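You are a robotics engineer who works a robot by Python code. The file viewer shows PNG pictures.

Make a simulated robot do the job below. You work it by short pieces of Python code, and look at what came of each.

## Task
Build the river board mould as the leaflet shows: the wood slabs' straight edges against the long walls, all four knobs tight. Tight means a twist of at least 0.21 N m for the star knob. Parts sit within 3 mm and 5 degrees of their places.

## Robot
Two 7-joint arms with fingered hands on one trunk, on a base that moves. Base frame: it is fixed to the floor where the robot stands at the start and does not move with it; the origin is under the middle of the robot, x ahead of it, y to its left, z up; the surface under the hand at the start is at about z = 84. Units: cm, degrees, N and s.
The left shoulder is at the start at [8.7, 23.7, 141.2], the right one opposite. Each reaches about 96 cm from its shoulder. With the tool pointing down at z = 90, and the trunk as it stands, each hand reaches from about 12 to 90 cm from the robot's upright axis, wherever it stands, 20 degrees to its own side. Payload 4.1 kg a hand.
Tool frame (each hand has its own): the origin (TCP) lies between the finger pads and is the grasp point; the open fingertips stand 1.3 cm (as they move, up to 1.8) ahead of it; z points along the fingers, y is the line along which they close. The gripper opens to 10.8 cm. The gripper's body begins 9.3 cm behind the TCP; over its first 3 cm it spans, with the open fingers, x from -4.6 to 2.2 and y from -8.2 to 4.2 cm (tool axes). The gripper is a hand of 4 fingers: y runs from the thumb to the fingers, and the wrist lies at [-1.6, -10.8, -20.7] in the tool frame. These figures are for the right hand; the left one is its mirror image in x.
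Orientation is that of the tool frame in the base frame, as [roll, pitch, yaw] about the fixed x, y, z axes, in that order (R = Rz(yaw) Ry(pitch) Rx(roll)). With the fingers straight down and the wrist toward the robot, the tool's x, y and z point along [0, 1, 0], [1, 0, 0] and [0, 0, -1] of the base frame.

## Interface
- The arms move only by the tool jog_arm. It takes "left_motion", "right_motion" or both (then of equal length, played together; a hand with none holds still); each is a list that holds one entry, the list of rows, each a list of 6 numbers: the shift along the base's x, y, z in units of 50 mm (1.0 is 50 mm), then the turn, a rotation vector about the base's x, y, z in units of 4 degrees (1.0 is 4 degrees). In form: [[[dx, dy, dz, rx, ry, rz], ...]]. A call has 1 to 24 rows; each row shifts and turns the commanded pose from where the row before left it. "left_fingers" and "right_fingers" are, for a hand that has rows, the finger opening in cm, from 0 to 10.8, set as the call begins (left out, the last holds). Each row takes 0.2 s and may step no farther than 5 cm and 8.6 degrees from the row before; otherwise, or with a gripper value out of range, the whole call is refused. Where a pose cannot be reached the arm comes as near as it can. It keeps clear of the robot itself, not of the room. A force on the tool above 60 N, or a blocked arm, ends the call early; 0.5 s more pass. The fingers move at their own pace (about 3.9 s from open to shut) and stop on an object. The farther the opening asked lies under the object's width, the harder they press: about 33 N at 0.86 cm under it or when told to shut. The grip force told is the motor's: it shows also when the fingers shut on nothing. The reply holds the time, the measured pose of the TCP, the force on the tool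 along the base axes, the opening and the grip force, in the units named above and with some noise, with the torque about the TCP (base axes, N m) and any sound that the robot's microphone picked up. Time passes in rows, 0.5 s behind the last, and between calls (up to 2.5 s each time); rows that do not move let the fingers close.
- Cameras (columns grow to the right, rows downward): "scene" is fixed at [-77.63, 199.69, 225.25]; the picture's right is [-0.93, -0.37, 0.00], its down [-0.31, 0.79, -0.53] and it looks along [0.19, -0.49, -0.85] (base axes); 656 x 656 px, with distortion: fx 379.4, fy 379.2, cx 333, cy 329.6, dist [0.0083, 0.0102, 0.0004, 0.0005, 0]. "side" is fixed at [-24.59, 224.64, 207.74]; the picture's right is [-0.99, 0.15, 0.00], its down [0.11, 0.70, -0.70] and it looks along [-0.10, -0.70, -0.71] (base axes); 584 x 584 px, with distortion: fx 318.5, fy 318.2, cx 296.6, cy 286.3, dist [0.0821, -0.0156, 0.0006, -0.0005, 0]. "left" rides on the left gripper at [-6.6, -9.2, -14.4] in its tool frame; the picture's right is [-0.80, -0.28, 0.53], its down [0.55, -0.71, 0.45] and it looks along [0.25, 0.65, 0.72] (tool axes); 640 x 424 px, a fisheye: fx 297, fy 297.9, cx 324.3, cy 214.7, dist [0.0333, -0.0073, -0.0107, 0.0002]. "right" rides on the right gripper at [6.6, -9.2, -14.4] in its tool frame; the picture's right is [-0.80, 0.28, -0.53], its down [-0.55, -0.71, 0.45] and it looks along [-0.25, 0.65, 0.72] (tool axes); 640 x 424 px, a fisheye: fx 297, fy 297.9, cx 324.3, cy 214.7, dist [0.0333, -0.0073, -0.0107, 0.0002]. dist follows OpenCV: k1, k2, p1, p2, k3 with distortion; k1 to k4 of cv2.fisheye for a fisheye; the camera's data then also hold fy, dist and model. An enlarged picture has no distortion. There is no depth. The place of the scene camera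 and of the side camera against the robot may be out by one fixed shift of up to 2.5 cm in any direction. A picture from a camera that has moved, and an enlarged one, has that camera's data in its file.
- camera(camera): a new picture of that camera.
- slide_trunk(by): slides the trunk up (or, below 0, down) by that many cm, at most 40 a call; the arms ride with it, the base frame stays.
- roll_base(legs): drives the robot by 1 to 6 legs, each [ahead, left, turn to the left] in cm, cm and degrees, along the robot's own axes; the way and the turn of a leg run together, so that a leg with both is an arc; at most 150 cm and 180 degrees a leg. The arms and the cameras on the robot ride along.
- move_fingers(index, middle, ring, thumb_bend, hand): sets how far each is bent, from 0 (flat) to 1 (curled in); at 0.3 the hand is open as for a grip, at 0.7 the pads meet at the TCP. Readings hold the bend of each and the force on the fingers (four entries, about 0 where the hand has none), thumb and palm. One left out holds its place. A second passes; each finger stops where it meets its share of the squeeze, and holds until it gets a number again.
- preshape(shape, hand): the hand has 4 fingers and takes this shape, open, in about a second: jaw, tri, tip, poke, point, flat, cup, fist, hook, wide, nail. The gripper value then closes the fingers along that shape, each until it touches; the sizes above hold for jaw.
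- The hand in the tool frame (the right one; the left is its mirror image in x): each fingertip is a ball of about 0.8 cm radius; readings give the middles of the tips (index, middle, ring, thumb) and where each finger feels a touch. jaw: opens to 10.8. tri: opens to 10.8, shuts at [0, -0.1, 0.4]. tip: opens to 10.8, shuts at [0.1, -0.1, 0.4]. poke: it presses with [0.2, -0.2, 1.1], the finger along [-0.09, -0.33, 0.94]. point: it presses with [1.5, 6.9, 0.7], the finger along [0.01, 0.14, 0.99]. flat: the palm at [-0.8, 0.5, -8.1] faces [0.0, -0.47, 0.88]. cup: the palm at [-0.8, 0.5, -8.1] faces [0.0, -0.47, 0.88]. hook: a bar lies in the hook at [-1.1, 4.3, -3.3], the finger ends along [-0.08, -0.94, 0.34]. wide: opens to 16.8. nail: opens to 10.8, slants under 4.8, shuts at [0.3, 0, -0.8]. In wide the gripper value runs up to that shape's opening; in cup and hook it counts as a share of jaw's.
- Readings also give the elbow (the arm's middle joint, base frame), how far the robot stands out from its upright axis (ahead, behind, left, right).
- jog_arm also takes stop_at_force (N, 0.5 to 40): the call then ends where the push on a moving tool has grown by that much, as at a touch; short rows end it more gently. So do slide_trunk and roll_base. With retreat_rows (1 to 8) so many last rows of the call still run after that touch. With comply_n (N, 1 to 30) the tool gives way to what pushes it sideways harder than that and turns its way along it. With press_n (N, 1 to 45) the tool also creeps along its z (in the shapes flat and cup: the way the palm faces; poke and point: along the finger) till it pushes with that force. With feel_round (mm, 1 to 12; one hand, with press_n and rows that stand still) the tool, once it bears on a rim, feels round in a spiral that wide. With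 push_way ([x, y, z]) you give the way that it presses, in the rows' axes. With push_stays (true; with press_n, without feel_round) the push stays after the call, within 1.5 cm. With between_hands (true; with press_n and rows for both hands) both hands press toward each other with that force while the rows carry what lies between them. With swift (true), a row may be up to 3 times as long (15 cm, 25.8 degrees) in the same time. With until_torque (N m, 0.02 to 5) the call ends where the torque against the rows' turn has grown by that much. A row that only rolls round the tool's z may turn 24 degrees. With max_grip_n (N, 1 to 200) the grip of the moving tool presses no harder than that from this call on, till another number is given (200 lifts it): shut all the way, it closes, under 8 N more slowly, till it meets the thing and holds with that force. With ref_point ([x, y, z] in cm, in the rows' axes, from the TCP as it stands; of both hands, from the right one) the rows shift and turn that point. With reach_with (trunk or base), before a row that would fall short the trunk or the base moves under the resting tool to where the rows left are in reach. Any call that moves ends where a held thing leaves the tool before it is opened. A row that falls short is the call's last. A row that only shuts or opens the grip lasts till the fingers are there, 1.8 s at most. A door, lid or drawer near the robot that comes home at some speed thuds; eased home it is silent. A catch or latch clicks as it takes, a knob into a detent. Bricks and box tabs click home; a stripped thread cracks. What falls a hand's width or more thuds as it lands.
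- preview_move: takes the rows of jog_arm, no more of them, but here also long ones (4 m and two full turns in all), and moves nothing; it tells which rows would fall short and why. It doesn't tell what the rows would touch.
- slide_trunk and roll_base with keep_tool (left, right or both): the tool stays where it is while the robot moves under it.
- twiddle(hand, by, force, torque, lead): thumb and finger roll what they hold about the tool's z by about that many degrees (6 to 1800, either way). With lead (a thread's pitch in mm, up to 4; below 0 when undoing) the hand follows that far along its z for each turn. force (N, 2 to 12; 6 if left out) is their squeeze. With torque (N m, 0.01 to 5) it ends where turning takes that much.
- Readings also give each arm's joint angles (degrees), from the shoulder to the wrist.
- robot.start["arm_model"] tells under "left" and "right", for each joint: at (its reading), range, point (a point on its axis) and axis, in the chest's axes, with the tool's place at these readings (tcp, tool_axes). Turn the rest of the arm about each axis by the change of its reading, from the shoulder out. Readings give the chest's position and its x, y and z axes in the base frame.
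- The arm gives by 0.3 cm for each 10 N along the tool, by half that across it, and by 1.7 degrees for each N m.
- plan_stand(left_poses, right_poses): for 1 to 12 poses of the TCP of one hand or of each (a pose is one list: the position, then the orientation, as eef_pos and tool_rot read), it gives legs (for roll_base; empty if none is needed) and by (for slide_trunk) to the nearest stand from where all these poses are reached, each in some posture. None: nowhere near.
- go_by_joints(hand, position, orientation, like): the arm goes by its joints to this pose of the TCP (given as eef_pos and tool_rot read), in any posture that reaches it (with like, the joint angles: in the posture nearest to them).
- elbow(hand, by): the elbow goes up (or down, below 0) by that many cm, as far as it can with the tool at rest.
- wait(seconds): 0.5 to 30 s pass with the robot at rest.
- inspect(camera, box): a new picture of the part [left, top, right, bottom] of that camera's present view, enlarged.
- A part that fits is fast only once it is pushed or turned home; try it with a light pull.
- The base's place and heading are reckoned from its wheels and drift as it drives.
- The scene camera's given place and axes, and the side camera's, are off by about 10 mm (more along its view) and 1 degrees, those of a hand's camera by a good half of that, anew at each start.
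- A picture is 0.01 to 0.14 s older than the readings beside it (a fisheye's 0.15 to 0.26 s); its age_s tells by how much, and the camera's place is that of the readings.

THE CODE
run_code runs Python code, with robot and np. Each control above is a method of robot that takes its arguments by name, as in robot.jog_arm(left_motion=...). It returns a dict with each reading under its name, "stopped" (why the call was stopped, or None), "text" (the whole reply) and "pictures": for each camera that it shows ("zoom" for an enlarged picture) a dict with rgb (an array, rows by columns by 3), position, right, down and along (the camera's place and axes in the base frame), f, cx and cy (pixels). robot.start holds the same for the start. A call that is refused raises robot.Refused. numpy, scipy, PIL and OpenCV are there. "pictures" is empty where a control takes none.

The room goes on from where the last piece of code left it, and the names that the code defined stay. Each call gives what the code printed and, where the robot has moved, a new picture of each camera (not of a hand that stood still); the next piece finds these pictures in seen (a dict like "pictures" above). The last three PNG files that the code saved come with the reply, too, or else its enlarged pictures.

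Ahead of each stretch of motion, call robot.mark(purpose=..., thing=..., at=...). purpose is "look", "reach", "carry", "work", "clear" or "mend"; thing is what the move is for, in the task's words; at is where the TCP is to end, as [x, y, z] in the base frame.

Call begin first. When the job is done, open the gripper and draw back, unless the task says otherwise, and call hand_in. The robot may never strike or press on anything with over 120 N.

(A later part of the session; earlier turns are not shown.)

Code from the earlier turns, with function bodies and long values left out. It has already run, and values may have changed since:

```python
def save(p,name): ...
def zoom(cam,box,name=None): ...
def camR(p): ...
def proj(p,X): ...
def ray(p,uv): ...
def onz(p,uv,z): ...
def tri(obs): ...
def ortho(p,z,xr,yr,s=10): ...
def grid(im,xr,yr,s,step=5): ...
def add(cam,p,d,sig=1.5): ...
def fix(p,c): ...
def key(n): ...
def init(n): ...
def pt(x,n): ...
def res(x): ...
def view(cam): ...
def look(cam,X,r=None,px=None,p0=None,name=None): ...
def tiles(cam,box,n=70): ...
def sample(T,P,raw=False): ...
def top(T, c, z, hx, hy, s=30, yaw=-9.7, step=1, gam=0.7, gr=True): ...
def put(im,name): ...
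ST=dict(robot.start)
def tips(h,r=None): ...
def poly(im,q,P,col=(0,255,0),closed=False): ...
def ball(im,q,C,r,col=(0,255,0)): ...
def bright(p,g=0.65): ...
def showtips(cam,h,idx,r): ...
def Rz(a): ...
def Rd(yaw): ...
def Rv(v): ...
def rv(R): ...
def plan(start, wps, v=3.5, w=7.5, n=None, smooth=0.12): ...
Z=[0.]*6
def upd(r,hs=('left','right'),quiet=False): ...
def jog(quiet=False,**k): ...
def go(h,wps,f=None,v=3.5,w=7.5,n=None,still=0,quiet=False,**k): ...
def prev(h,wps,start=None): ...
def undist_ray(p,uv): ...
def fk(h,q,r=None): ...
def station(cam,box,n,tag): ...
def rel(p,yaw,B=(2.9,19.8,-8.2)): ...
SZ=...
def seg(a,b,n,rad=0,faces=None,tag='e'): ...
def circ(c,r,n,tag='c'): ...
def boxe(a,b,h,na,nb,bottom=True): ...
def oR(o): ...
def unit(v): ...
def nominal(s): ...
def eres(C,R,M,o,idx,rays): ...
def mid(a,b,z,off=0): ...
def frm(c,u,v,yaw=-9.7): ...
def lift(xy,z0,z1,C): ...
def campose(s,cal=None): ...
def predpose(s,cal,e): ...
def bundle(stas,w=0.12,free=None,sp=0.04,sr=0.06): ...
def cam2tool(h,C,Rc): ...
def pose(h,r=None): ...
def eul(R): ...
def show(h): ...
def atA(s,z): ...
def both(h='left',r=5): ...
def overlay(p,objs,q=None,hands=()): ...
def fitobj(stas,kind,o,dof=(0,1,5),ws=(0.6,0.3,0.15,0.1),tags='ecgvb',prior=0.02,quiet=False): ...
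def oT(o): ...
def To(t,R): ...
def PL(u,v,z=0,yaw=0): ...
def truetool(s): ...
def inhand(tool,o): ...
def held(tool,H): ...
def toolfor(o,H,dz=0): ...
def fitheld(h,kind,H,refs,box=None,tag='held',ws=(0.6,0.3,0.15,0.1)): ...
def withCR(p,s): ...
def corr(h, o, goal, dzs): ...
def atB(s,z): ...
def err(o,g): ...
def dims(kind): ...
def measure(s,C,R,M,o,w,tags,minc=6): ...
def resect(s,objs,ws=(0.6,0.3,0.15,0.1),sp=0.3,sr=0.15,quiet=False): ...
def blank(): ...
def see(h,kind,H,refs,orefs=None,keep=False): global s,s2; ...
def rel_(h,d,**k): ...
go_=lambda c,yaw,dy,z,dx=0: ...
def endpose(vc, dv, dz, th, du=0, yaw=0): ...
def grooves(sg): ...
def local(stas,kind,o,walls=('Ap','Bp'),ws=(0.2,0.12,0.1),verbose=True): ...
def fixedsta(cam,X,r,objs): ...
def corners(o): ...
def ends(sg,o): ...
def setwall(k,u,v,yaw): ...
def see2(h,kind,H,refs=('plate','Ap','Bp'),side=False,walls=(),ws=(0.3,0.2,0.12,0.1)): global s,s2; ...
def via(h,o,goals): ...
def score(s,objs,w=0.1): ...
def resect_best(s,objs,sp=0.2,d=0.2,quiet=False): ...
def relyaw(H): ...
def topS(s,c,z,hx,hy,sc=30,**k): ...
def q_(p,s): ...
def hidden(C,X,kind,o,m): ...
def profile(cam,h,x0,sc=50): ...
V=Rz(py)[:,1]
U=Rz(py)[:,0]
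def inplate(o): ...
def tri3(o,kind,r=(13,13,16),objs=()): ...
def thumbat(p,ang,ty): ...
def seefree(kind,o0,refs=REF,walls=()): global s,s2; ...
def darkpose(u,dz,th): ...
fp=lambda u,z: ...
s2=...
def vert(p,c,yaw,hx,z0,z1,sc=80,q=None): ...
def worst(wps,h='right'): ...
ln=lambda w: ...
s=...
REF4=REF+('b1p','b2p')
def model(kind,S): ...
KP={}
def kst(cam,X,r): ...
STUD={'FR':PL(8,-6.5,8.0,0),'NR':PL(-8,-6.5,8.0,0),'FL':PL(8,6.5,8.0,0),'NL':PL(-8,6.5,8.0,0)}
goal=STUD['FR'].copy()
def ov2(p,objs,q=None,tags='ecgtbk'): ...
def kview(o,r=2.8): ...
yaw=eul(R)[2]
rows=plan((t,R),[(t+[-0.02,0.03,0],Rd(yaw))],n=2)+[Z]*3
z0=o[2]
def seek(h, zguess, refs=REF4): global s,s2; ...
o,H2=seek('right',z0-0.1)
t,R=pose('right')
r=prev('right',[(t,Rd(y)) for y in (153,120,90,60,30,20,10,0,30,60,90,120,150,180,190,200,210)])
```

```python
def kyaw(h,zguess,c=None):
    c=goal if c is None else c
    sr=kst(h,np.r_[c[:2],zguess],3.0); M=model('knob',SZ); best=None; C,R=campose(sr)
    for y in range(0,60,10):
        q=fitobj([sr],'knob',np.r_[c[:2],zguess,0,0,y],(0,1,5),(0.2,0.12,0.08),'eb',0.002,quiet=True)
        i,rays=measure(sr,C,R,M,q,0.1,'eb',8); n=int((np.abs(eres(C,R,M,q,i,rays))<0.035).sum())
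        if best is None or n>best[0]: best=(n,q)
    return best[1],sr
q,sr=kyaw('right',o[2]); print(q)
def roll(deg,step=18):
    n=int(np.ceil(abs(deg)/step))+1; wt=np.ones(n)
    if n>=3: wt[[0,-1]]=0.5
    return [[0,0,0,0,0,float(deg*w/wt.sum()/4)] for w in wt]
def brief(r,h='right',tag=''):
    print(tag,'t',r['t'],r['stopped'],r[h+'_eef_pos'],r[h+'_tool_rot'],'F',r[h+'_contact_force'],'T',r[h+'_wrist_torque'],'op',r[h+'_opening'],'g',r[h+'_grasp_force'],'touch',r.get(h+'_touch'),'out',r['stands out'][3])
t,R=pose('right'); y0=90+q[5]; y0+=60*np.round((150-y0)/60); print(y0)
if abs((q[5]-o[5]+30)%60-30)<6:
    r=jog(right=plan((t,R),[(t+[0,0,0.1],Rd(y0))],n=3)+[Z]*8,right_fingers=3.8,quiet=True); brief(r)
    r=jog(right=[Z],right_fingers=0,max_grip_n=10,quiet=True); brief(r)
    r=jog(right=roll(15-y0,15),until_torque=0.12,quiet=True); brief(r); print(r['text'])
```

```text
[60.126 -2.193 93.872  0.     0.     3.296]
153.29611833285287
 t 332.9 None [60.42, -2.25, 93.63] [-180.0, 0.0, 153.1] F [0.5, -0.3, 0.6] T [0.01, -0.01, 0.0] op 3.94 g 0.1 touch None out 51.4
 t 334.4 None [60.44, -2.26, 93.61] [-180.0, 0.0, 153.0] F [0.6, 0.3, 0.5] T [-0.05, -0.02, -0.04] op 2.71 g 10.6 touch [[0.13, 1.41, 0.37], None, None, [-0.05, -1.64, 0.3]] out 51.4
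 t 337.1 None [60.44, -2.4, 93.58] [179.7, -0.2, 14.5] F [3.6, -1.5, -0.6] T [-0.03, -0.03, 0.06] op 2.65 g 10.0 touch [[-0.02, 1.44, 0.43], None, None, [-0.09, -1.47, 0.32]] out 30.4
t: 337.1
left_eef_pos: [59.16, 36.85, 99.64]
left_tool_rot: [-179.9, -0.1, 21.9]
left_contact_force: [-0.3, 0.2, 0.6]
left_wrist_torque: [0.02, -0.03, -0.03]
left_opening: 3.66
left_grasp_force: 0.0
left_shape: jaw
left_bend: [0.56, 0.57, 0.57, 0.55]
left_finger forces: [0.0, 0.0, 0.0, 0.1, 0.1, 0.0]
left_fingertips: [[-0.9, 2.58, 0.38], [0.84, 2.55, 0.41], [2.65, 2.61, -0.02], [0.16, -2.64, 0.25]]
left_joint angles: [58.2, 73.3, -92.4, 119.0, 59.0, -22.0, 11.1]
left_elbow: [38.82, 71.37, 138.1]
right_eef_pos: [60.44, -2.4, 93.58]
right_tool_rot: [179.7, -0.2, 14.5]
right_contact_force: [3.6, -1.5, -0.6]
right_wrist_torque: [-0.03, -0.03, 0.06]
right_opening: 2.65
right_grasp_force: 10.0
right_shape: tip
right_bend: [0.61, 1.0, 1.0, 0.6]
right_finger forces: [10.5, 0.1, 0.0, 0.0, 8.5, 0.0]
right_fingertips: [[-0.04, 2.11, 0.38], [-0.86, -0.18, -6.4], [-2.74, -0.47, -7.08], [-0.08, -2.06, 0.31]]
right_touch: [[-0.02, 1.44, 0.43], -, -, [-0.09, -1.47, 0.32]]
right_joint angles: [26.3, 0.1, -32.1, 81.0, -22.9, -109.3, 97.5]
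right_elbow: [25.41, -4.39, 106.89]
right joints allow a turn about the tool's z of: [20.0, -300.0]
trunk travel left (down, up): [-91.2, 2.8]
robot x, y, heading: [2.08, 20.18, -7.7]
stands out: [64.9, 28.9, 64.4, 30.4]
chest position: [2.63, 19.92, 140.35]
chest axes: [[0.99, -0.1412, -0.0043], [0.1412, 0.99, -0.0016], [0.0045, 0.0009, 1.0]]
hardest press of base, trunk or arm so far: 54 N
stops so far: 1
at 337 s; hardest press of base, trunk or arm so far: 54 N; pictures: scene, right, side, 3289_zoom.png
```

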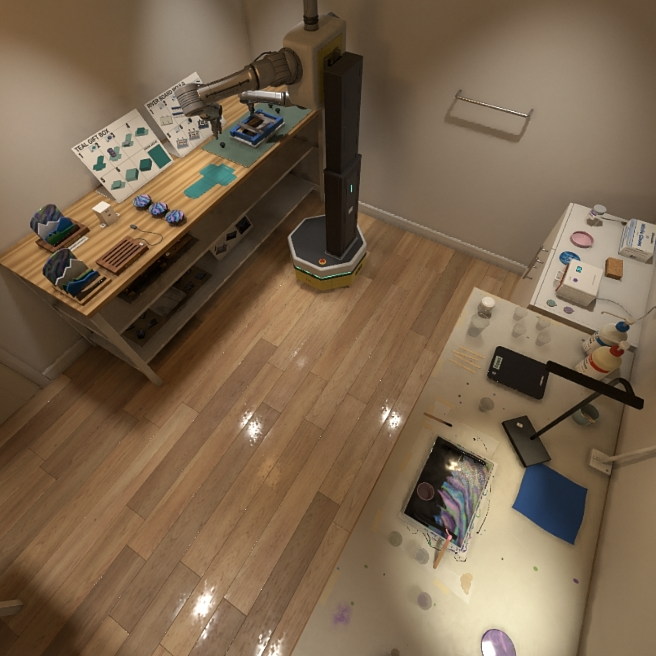

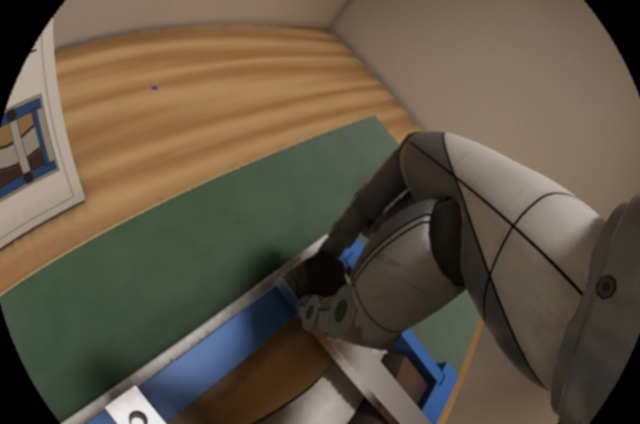

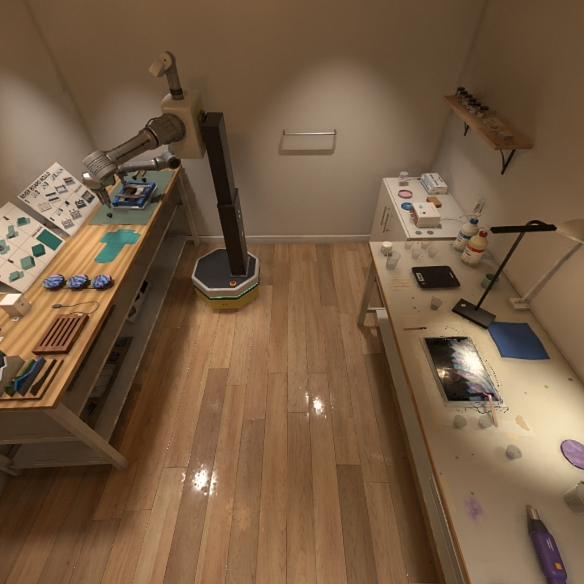

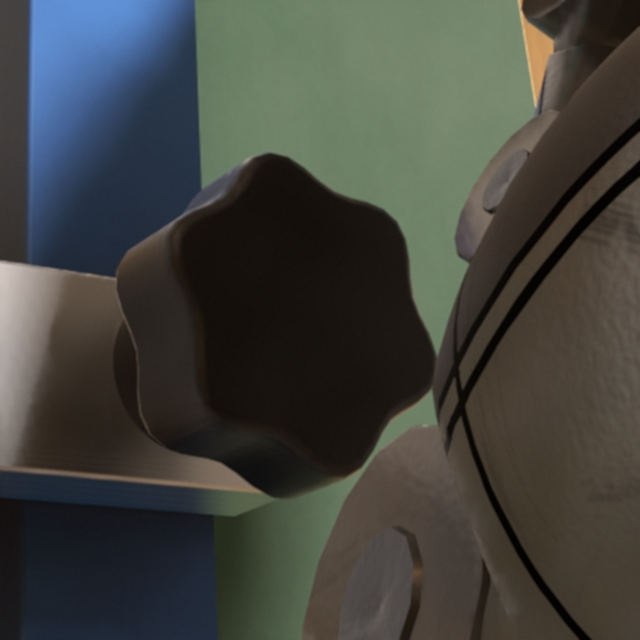

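```python
def strokes(h,n,sweep=180,first_shift=(0,0,0),tq=0.12,step=15,grip=10,op=4.2):
    sh=np.array(first_shift,float)
    for i in range(n):
        d=(sh+[0,0,-0.125*sweep/360])/5; sh=sh*0
        r=jog(quiet=True,**{h:[Z]+roll(sweep-6,22)+[[*map(float,d),0,0,1.5]],h+'_fingers':op})
        if r['stopped'] or r['stands out'][3]>61.5: brief(r,h,'BACK'); return r
        r=jog(quiet=True,max_grip_n=grip,until_torque=tq,**{h:[Z]+roll(-sweep,step),h+'_fingers':0}); brief(r,h,i)
        if r['stopped'] or np.linalg.norm(r[h+'_contact_force'])>9: return r
    return r
r=strokes('right',3,first_shift=(0.04,-0.02,0))
sl=kst('left',goal[:3]+[0,0,-2],3); put(ov2(sl['T'][0],[],None),'a.png')
```

```text
0 t 345.3 None [60.37, -2.34, 93.53] [179.6, 0.1, 14.8] F [-0.7, -1.3, 1.0] T [-0.01, 0.0, -0.01] op 2.48 g 9.5 touch [[-0.02, 1.31, 0.42], None, None, [-0.07, -1.46, 0.29]] out 30.8
1 t 353.1 None [60.47, -2.49, 93.51] [179.8, 0.0, 14.8] F [1.2, -2.0, -0.7] T [0.0, -0.03, 0.03] op 2.49 g 10.1 touch [[0.0, 1.36, 0.37], None, None, [-0.04, -1.53, 0.29]] out 31.0
2 t 361.1 None [60.35, -2.27, 93.36] [179.9, 0.0, 15.0] F [-0.1, -1.7, -0.3] T [-0.05, -0.03, 0.08] op 2.4 g 9.3 touch [[-0.01, 1.58, 0.39], None, None, [-0.12, -1.47, 0.35]] out 31.6
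at 361 s; hardest press of base, trunk or arm so far: 54 N; pictures: scene, side, a.png
```

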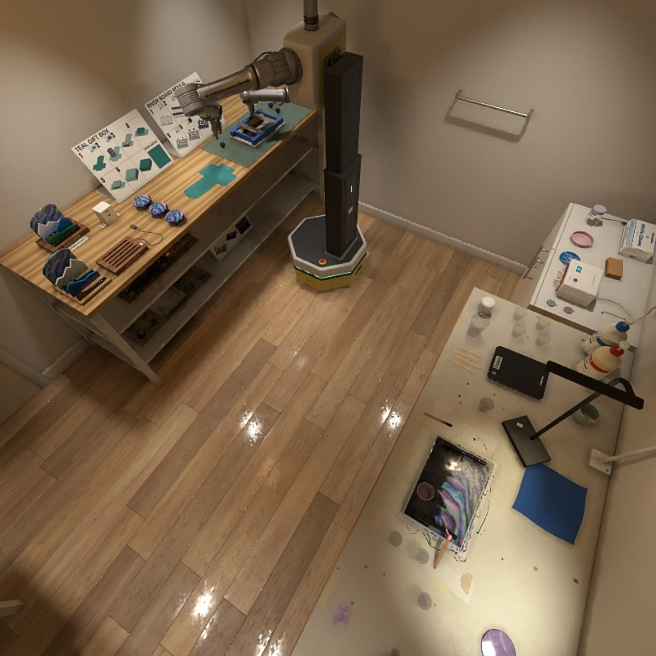

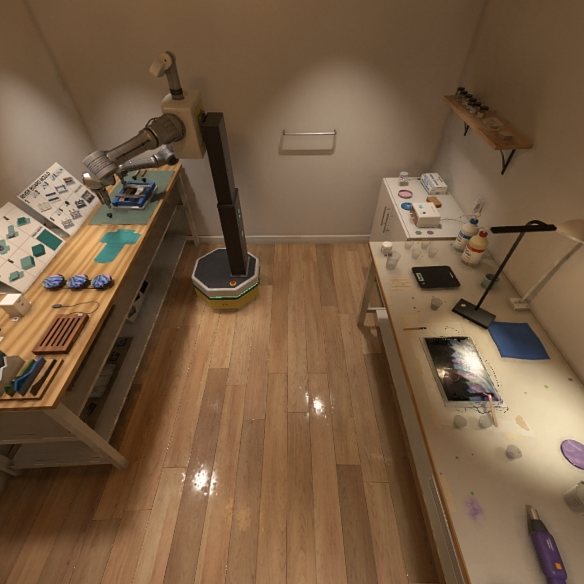

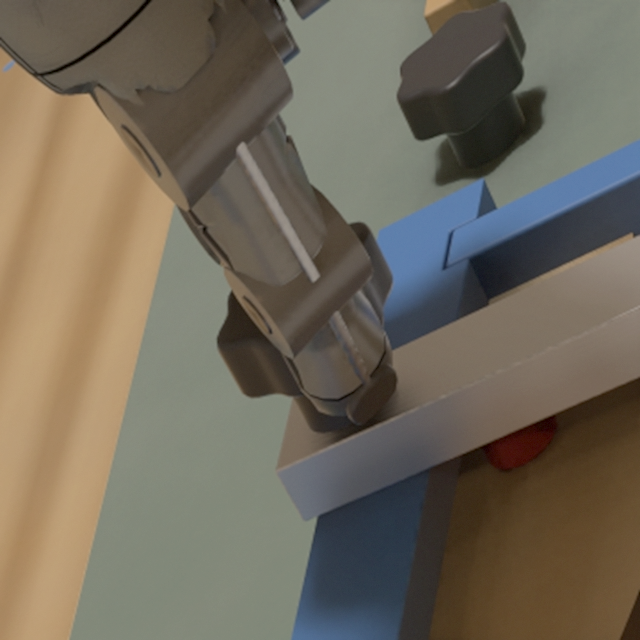

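```python
r=strokes('right',4,first_shift=(0,-0.02,0),step=12)
print(r['text'])
sl=kst('left',goal[:3]+[0,0,-2],3); put(ov2(sl['T'][0],[],None),'a.png')
sr=kst('right',goal[:3]+[0,0,-2],3); put(ov2(sr['T'][0],[],None),'b.png')
```

```text
0 t 369.6 None [60.35, -2.31, 93.4] [-180.0, 0.1, 14.9] F [1.9, 0.8, 0.1] T [-0.01, -0.01, 0.02] op 2.75 g 10.3 touch [[-0.01, 1.53, 0.31], None, None, [-0.17, -1.53, 0.39]] out 32.5
1 t 378.1 None [60.45, -2.31, 93.28] [179.9, -0.1, 14.9] F [-1.9, -0.9, 0.1] T [-0.07, -0.01, 0.0] op 2.57 g 10.0 touch [[-0.02, 1.53, 0.33], None, None, [-0.06, -1.52, 0.25]] out 34.0
2 t 385.9 stopped in row 14 (right hand): the torque grew by the amount asked; the commanded pose is now the measured one [60.48, -2.38, 93.28] [179.6, -0.6, 70.0] F [0.9, 3.4, -0.4] T [0.01, -0.02, -0.09] op 2.41 g 10.0 touch [[0.0, 1.37, 0.42], None, None, [-0.12, -1.58, 0.35]] out 47.6
t: 385.9
left_eef_pos: [59.03, 36.67, 99.7]
left_tool_rot: [-179.8, -0.2, 21.9]
left_contact_force: [-0.3, -0.1, -0.2]
left_wrist_torque: [0.0, -0.01, -0.01]
left_opening: 3.66
left_grasp_force: 0.0
left_shape: jaw
left_bend: [0.56, 0.57, 0.57, 0.55]
left_finger forces: [0.0, 0.1, 0.1, 0.0, 0.0, 0.0]
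left_fingertips: [[-0.9, 2.58, 0.38], [0.84, 2.55, 0.41], [2.65, 2.61, -0.02], [0.16, -2.64, 0.25]]
left_joint angles: [58.2, 73.3, -92.5, 118.9, 59.1, -21.8, 11.0]
left_elbow: [38.68, 71.03, 138.19]
right_eef_pos: [60.48, -2.38, 93.28]
right_tool_rot: [179.6, -0.6, 70.0]
right_contact_force: [0.9, 3.4, -0.4]
right_wrist_torque: [0.01, -0.02, -0.09]
right_opening: 2.41
right_grasp_force: 10.0
right_shape: tip
right_bend: [0.61, 1.0, 1.0, 0.6]
right_finger forces: [9.8, 0.1, 0.0, 0.1, 9.7, 0.1]
right_fingertips: [[-0.01, 1.88, 0.48], [-0.96, -0.27, -6.43], [-2.73, -0.47, -7.14], [-0.18, -2.16, 0.25]]
right_touch: [[0.0, 1.37, 0.42], -, -, [-0.12, -1.58, 0.35]]
right_joint angles: [30.9, 32.2, -59.4, 103.1, 5.7, -80.9, 80.3]
right_elbow: [24.68, -23.72, 112.98]
right joints allow a turn about the tool's z of: [80.0, -80.0]
trunk travel left (down, up): [-91.1, 2.9]
robot x, y, heading: [2.08, 20.19, -7.7]
stands out: [65.8, 28.9, 64.1, 47.6]
chest position: [2.55, 19.76, 140.58]
chest axes: [[0.9901, -0.1405, -0.0035], [0.1405, 0.9901, 0.0], [0.0034, -0.0005, 1.0]]
hardest press of base, trunk or arm so far: 54 N
stops so far: 1
stopped in row 14 (right hand): the torque grew by the amount asked; the commanded pose is now the measured one
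at 386 s; hardest press of base, trunk or arm so far: 54 N; pictures: scene, right, side, a.png, b.png
```

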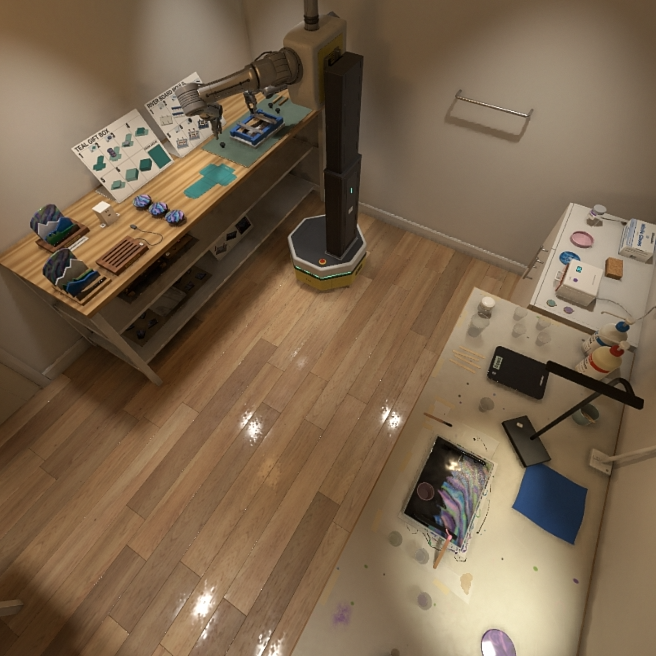

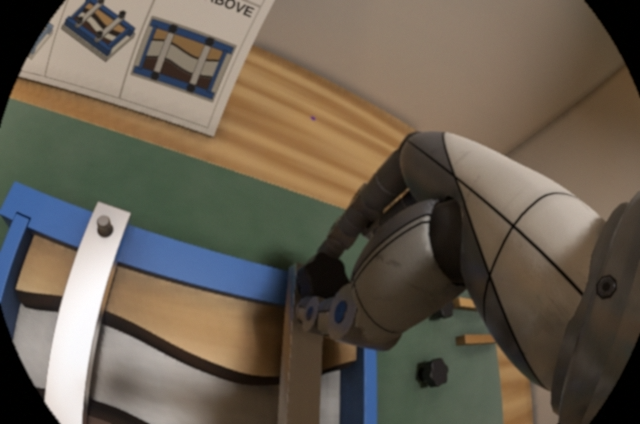

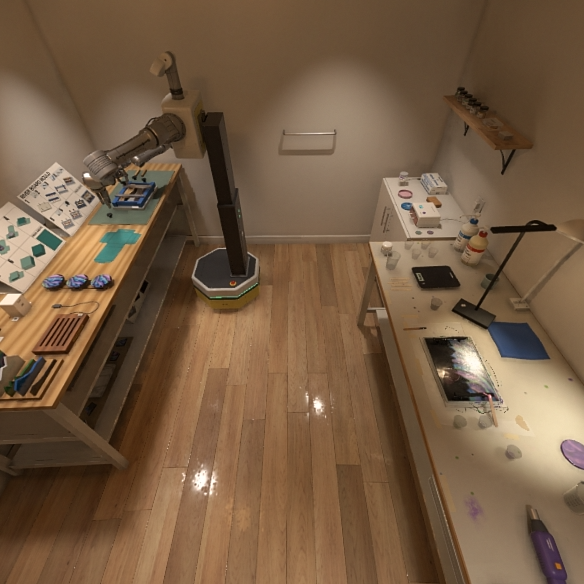

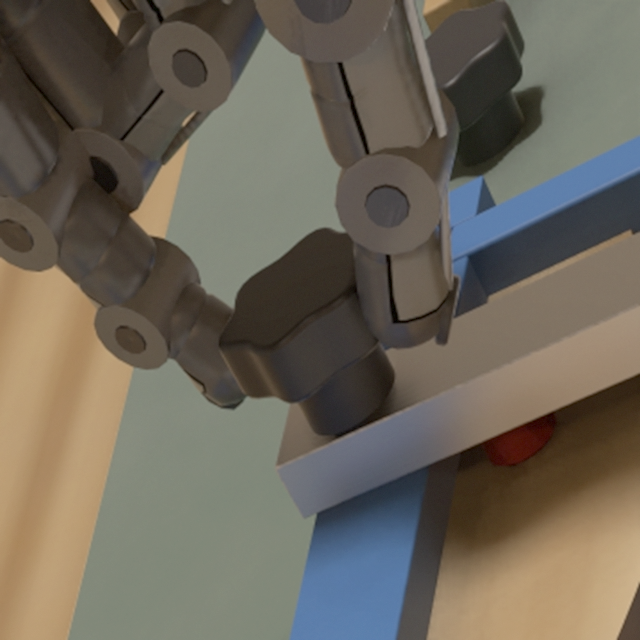

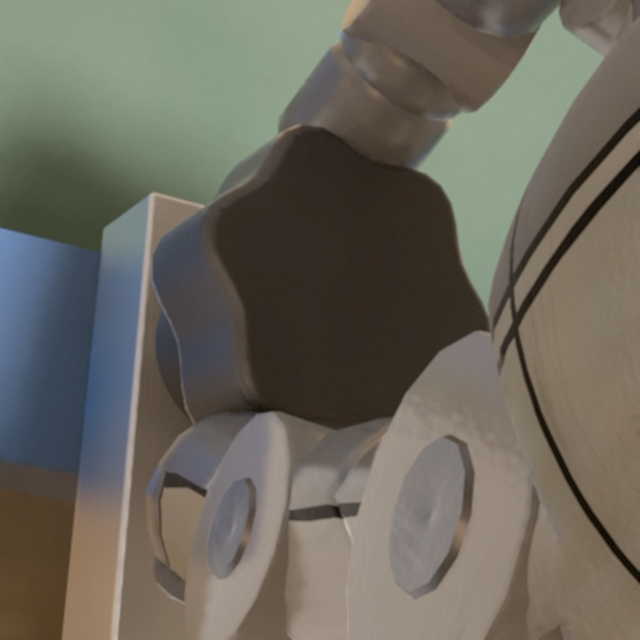

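```python
r=jog(quiet=True,right=[[0,0.01,0,0,0,0]]+[[0,0,0,0,0,-0.5]]*20,right_fingers=0,max_grip_n=22,until_torque=0.36); brief(r)
print(eul(pose('right')[1]))
sr=kst('right',goal[:3]+[0,0,-2],3); put(ov2(sr['T'][0],[],None),'b.png')
print([l for l in r['text'].split('\n') if 'sound' in l or 'heard' in l])
```

```text
t 391.0 stopped in row 15 (right hand): the torque grew by the amount asked; the commanded pose is now the measured one [60.49, -2.33, 93.24] [179.6, 0.0, 45.1] F [-1.4, -1.1, -0.6] T [-0.01, -0.08, 0.35] op 2.1 g 21.8 touch [[-0.12, 1.46, 0.36], None, None, [0.05, -1.59, 0.28]] out 41.8
[179.638  -0.096  45.115]
[]
at 391 s; hardest press of base, trunk or arm so far: 54 N; pictures: scene, right, side, b.png
```

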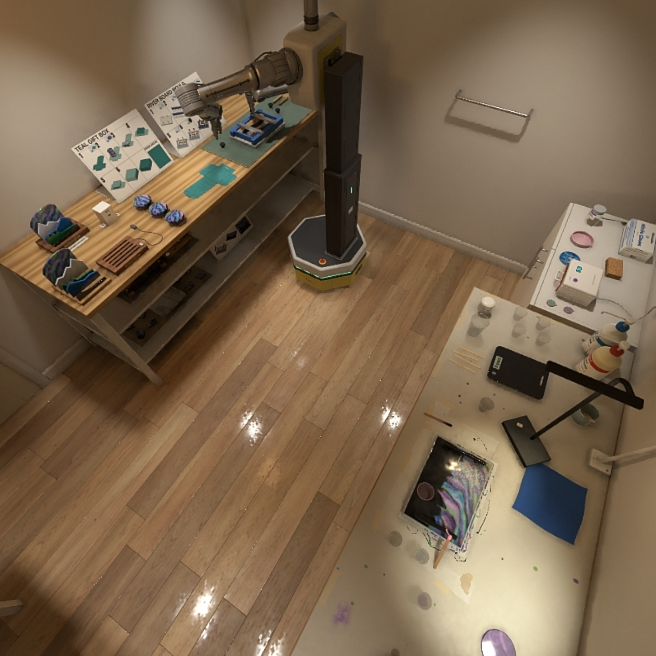

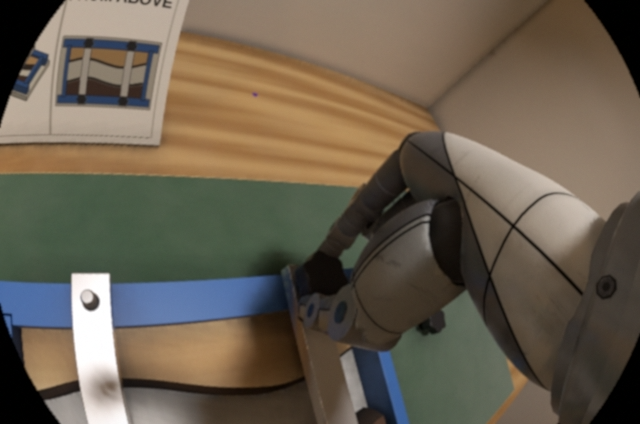

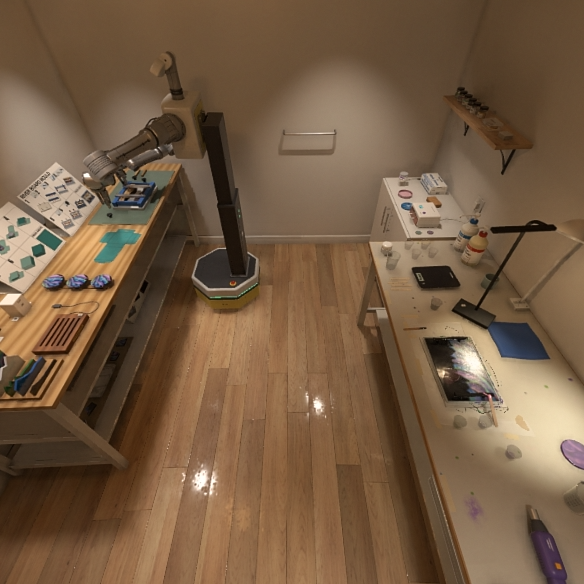

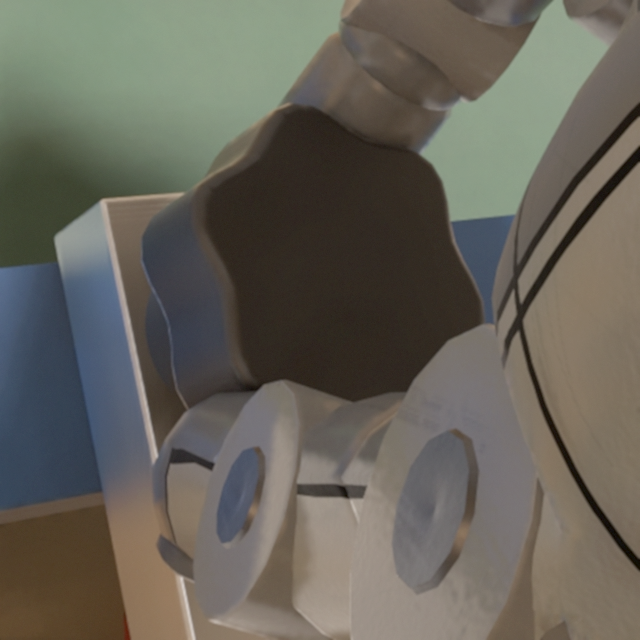

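```python
print([l for l in r['text'].split('\n') if not l.startswith(('left_','right_'))])
t,R=pose('right'); K=KP['K4']
for yK in (34.2,94.2):
    wps=[(t+[0,0,3.2],R),go_(K+[1,2,0,0,0,0],yK,0.1,94),go_(K,yK,0.1,89.8),go_(K,yK,0.1,86.7)]
    print(worst(wps)); prev('right',wps)
```

```text
['t: 391.0', "right joints allow a turn about the tool's z of: [50.0, -110.0]", 'trunk travel left (down, up): [-91.1, 2.9]', 'robot x, y, heading: [2.09, 20.18, -7.7]', 'stands out: [65.6, 28.9, 64.3, 41.8]', 'chest position: [2.46, 19.93, 140.43]', 'chest axes: [[0.99, -0.1409, -0.0037], [0.1409, 0.99, -0.0008], [0.0038, 0.0003, 1.0]]', 'hardest press of base, trunk or arm so far: 54 N', 'stops so far: 1', 'stopped in row 15 (right hand): the torque grew by the amount asked; the commanded pose is now the measured one']
[[47.  48.2 50.4 52.6 54.7 56.7 58.2 58.6 58.3 57.8]
 [13.8 14.9 17.3 20.  22.7 25.4 27.7 29.3 29.9 29.9]]
every row is in reach
right fingertips at the last pose, as now bent (base frame): [[53.0, -20.7, 86.1], [51.1, -19.6, 93.0], [49.4, -20.3, 93.7], [50.7, -17.5, 86.3]]
[[47.  48.5 51.5 54.4 57.  59.4 61.5 63.2 64.2 64.3 63.8 63.4]
 [13.8 15.1 18.4 21.9 25.4 29.  32.5 36.  39.2 40.6 41.2 41.2]]
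every row is in reach
right fingertips at the last pose, as now bent (base frame): [[53.8, -19.0, 86.1], [51.9, -20.1, 93.0], [51.7, -21.9, 93.7], [50.0, -19.4, 86.3]]
at 391 s; hardest press of base, trunk or arm so far: 54 N; pictures: scene, side
```

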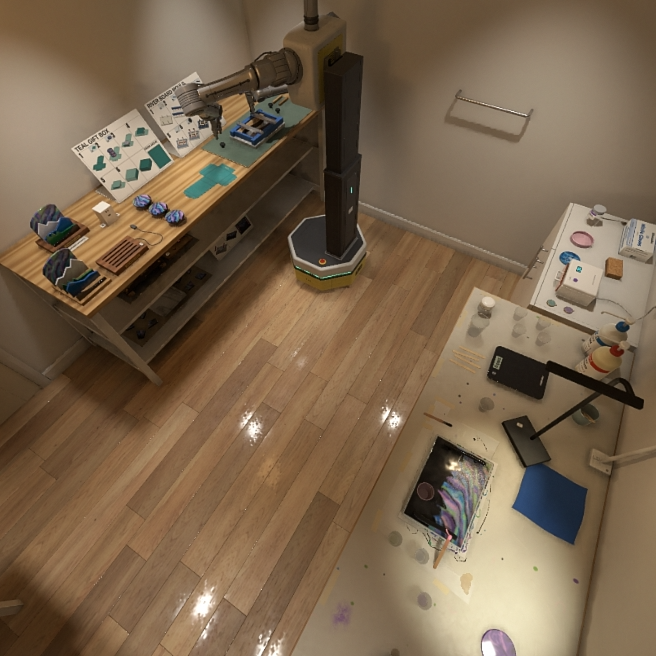

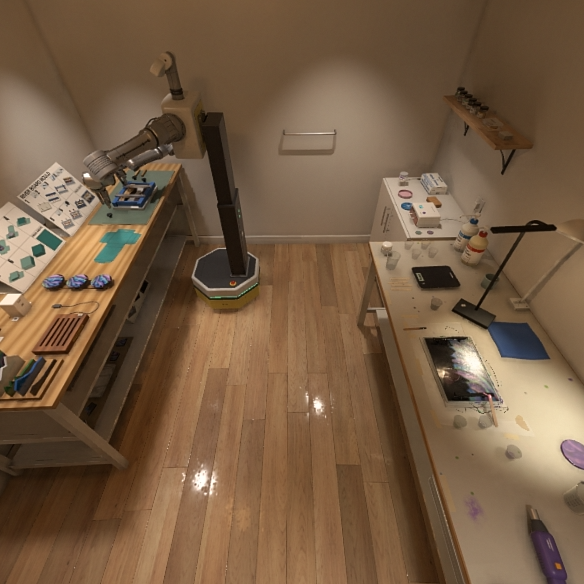

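```python
t,R=pose('right'); K=KP['K4']; yK=34.2
robot.mark(purpose='clear',thing='first star knob',at=[float(t[0]),float(t[1]),float(t[2]+3)])
r=jog(right=[Z],right_fingers=3.9,quiet=True); brief(r)
robot.mark(purpose='reach',thing='second star knob',at=[float(K[0]),float(K[1]),86.7])
r=go('right',[(t+[0,0,3.2],R),go_(K+[1,2,0,0,0,0],yK,0.1,94),go_(K,yK,0.15,89.6,dx=-0.1)],v=3.0,still=3,quiet=True); brief(r)
sr=kst('right',K[:3],3.5)
o1=fitobj([sr],'knob',K,(0,1,5),(0.25,0.15,0.1),'eb',0.002)
put(overlay(sr['T'][0],[('knob',o1)]),'a.png')
```

```text
t 392.5 None [60.47, -2.36, 93.25] [179.6, -0.1, 44.3] F [0.2, -0.4, 0.3] T [0.02, 0.0, -0.02] op 3.89 g 0.0 touch None out 41.7
 t 395.2 None [52.03, -19.2, 89.77] [-179.9, 0.0, 34.3] F [0.4, -0.3, -0.1] T [0.0, 0.03, 0.0] op 3.9 g 0.0 touch None out 53.6
knob [ 52.265 -18.903  86.92    0.      0.      3.325] n 60 in 45 sd [0.009 0.007 0.593]
at 395 s; hardest press of base, trunk or arm so far: 54 N; pictures: scene, right, side, a.png
```

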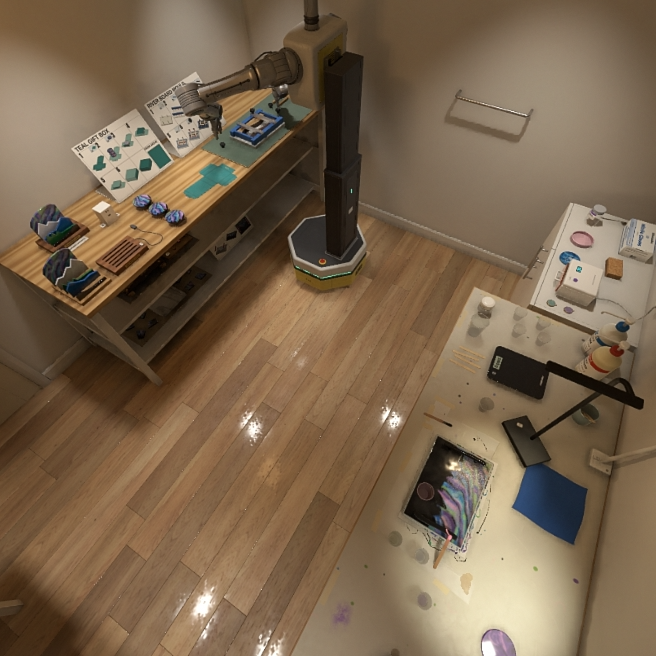

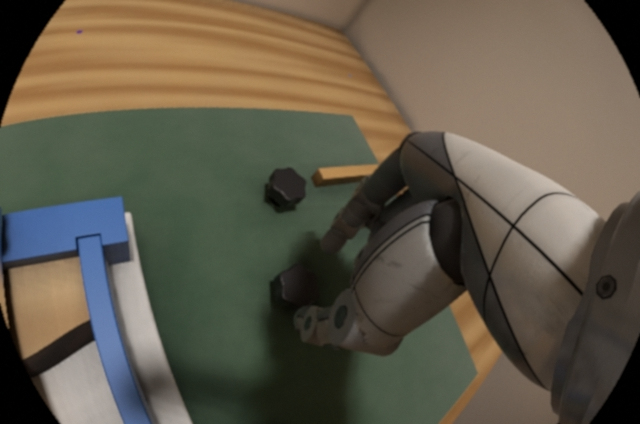

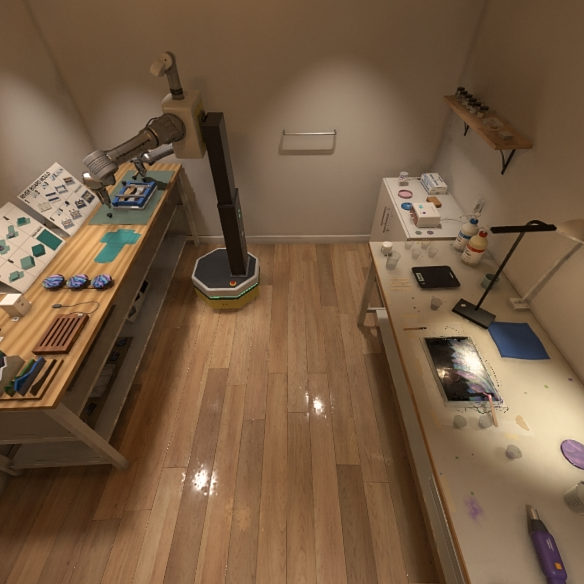

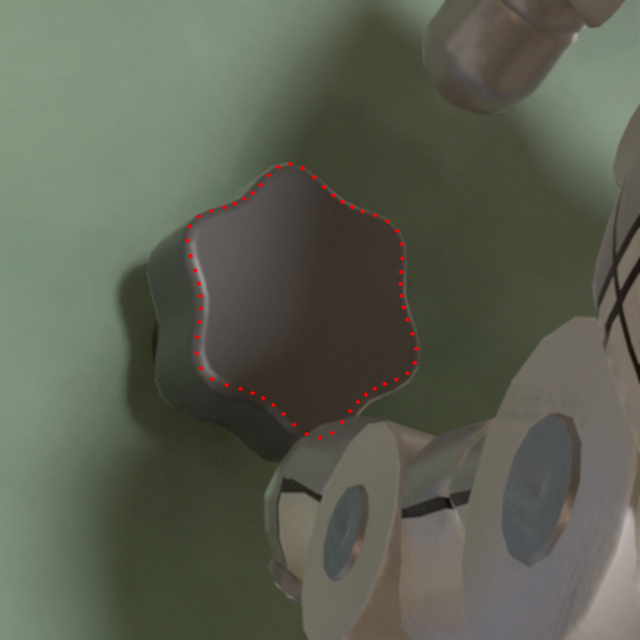

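```python
K=o1.copy(); yK=30+K[5]+1
r=go('right',[go_(K,yK,0.22,86.7,dx=-0.12)],v=1.2,quiet=True); brief(r)
r=jog(right=[Z],right_fingers=0,max_grip_n=10,quiet=True); brief(r)
t,R=pose('right'); goal=STUD['NR'].copy()
H=(np.array([0.12,-0.27,-0.22]),R.T@Rz(K[5])); goal[5]=K[5]+150-yK
tg,Rg=toolfor(goal,H,0.5)
wps=[(t+[-0.3,0.5,6.5],Rd(yK+8)),(np.r_[t[:2]*0.35+tg[:2]*0.65,96.3],Rd(95)),(tg+[0,0,0.9],Rd(143)),(tg,Rg)]
print(worst(wps)); prev('right',wps+[(tg-[0,0,1.3],Rd(y)) for y in (120,90,60,40,30,20,15,10,30,60,90,120,150,180,195,210,220)])
sr=kst('right',K[:3],3.5);put(overlay(sr['T'][0],[('knob',held((t,R),H))]),'a.png')
```

```text
t 396.4 None [52.17, -19.06, 86.63] [179.9, -0.3, 34.3] F [-0.1, 0.1, 0.0] T [0.0, 0.02, -0.02] op 3.9 g 0.0 touch None out 53.1
 t 397.9 None [52.15, -19.07, 86.65] [179.9, -0.3, 34.3] F [-0.7, -0.3, -0.9] T [-0.02, -0.01, 0.01] op 2.53 g 10.3 touch [[0.04, 1.47, 0.48], None, None, [-0.11, -1.54, 0.29]] out 53.1
[[58.5 59.7 60.6 61.  61.3 61.6 61.8 62.  62.1 62.2 62.3 62.3 62.2 62.1 61.8 61.3 61.  60.8]
 [30.2 30.6 30.6 30.4 30.1 29.9 29.8 29.6 29.4 29.3 29.5 29.7 29.8 29.8 29.6 29.3 29.3 29.5]]
every row is in reach
right fingertips at the last pose, as now bent (base frame): [[43.5, 2.1, 93.2], [45.7, 1.0, 99.4], [47.4, 1.8, 100.2], [46.2, -0.8, 93.3]]
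at 398 s; hardest press of base, trunk or arm so far: 54 N; pictures: scene, right, side, a.png
```

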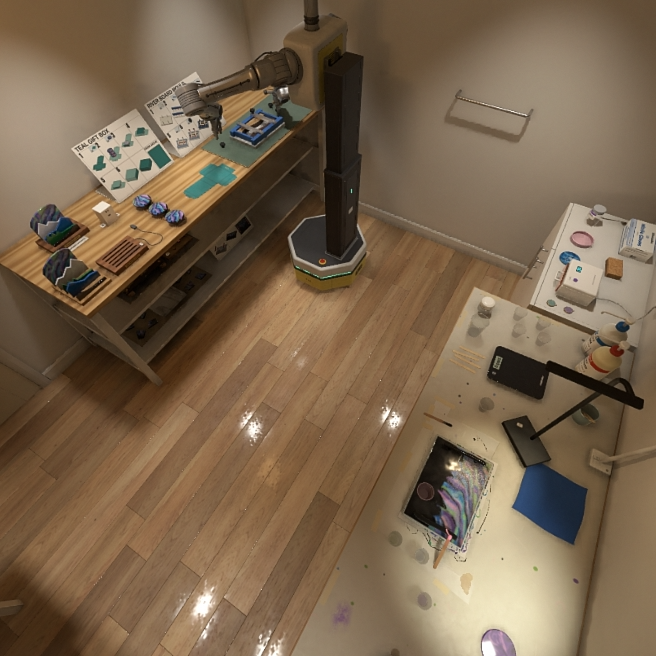

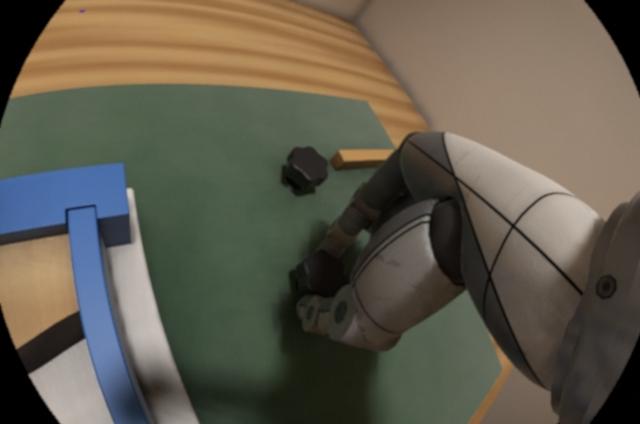

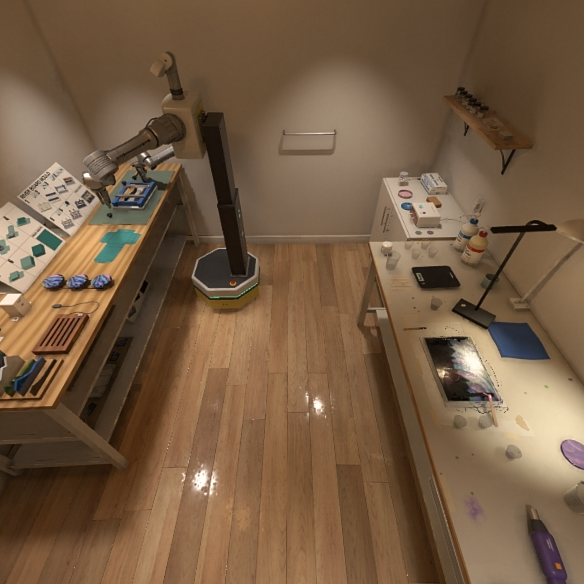

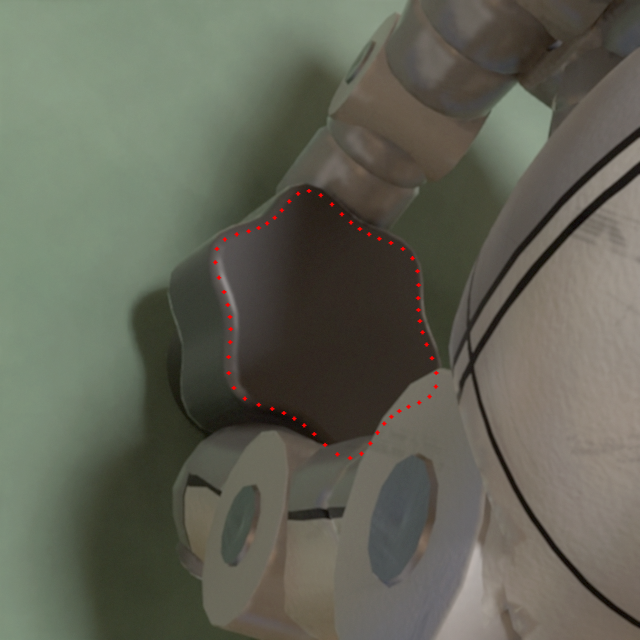

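```python
wps=[(t+[-0.3,0.8,6.5],Rd(yK+4)),(np.r_[t[:2]*0.3+tg[:2]*0.7,96.3],Rd(88)),(tg+[0,0,0.9],Rd(143)),(tg,Rg)]
print(worst(wps)[0].max())
robot.mark(purpose='carry',thing='second star knob',at=[float(k) for k in toolfor(goal,H,-0.65)[0]])
r=go('right',wps,v=2.6,w=8.2,still=4,quiet=True); brief(r)
o,H2=see2('right','knob',H,REF4,ws=(0.2,0.12,0.1,0.08))
print(o,H2[0],eul(H2[1])); kview(o)
```

```text
61.8
 t 402.5 None [44.73, 0.6, 94.86] [179.9, -0.5, 149.9] F [0.0, 0.5, -0.3] T [0.02, 0.0, 0.0] op 2.51 g 10.3 touch [[0.16, 1.36, 0.42], None, None, [0.0, -1.46, 0.24]] out 60.2
local [0.066 0.205 0.54  0.064 2.742 1.986] sd [0.009 0.019 0.012 0.412 0.361 0.751] n [(31, 27), (73, 63)]
[ 44.607   0.694  95.172   2.063  -1.808 120.954] [ 0.184 -0.186 -0.271] [-178.228    1.399   29.045]
at 403 s; hardest press of base, trunk or arm so far: 54 N; pictures: scene, right, side, a.png, b.png
```

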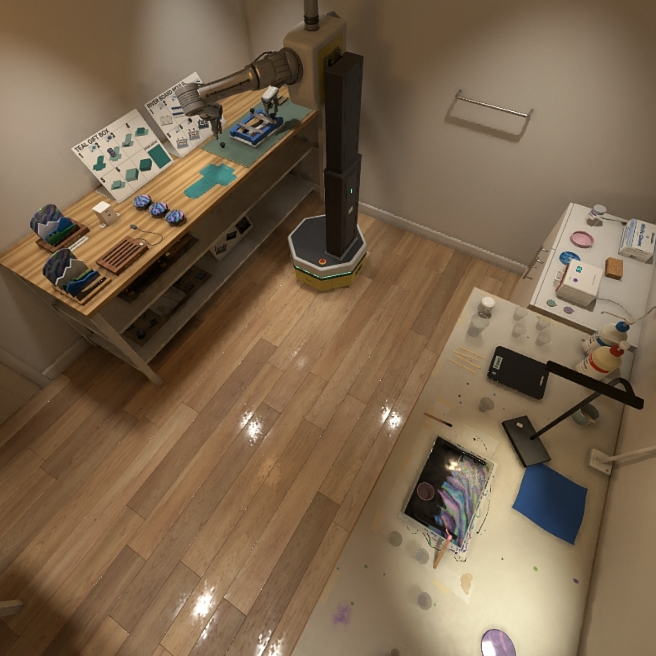

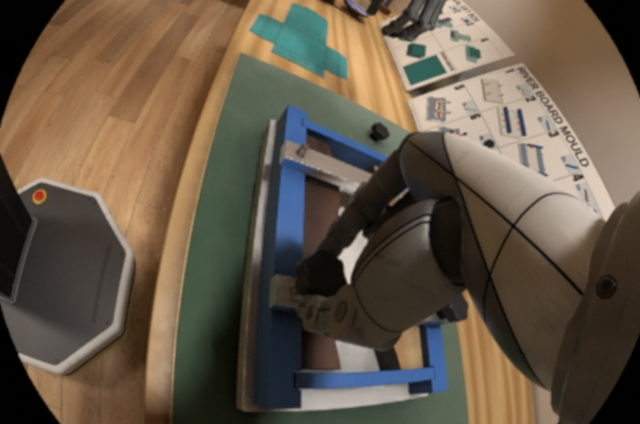

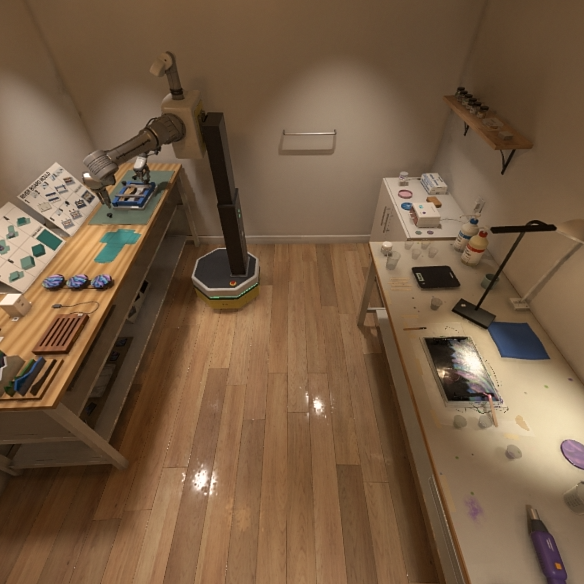

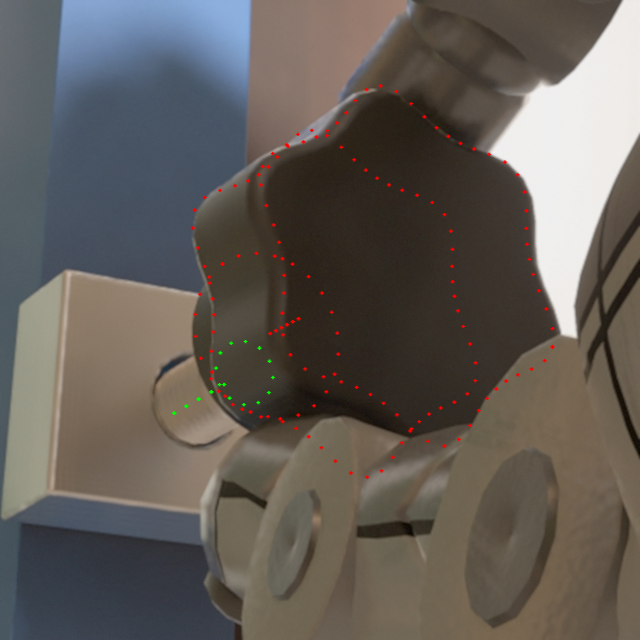

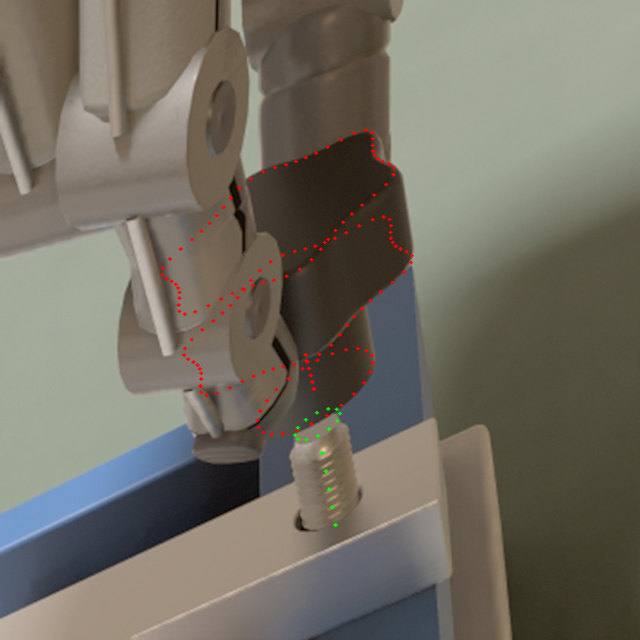

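```python
def seat(h,o,bias=(-0.04,0.07)):
    t,R=pose(h); Rg=Rd(eul(R)[2]); Q=Rg@R.T; c=goal[:3]+bias[0]*U+bias[1]*V
    bot=t+Q@(o[:3]+oR(o)@[0,0,-2.4]-t); mid=t+Q@(o[:3]+oR(o)@[0,0,-0.6]-t)
    w1=(t+np.r_[(c-bot)[:2],goal[2]+0.15-o[2]],Rg); w2=(w1[0]-[0,0,0.35],Rg); w3=(t+np.r_[(c-mid)[:2],goal[2]-0.62-o[2]],Rg)
    print('shift',w1[0]-t,w3[0]-t)
    r=jog(quiet=True,stop_at_force=3.5,**{h:plan((t,R),[w1],n=2)+plan(w1,[w2],n=2)+plan(w2,[w3],n=3)}); brief(r,h)
    print('dz',pose(h)[0][2]-t[2]+o[2]-goal[2]); return r
print(U,V)
r=seat('right',o)
```

```text
[ 0.985 -0.172 -0.   ] [0.172 0.985 0.   ]
shift [-0.03  -0.122 -0.39 ] [-0.102 -0.117 -1.16 ]
 t 404.4 None [44.81, 0.38, 93.67] [179.9, 0.1, 149.9] F [1.9, -1.2, -2.0] T [0.02, 0.01, 0.04] op 2.54 g 9.7 touch [[0.1, 1.37, 0.37], None, None, [-0.13, -1.56, 0.32]] out 60.1
dz -0.6868425580317705
at 404 s; hardest press of base, trunk or arm so far: 54 N; pictures: scene, right, side
```

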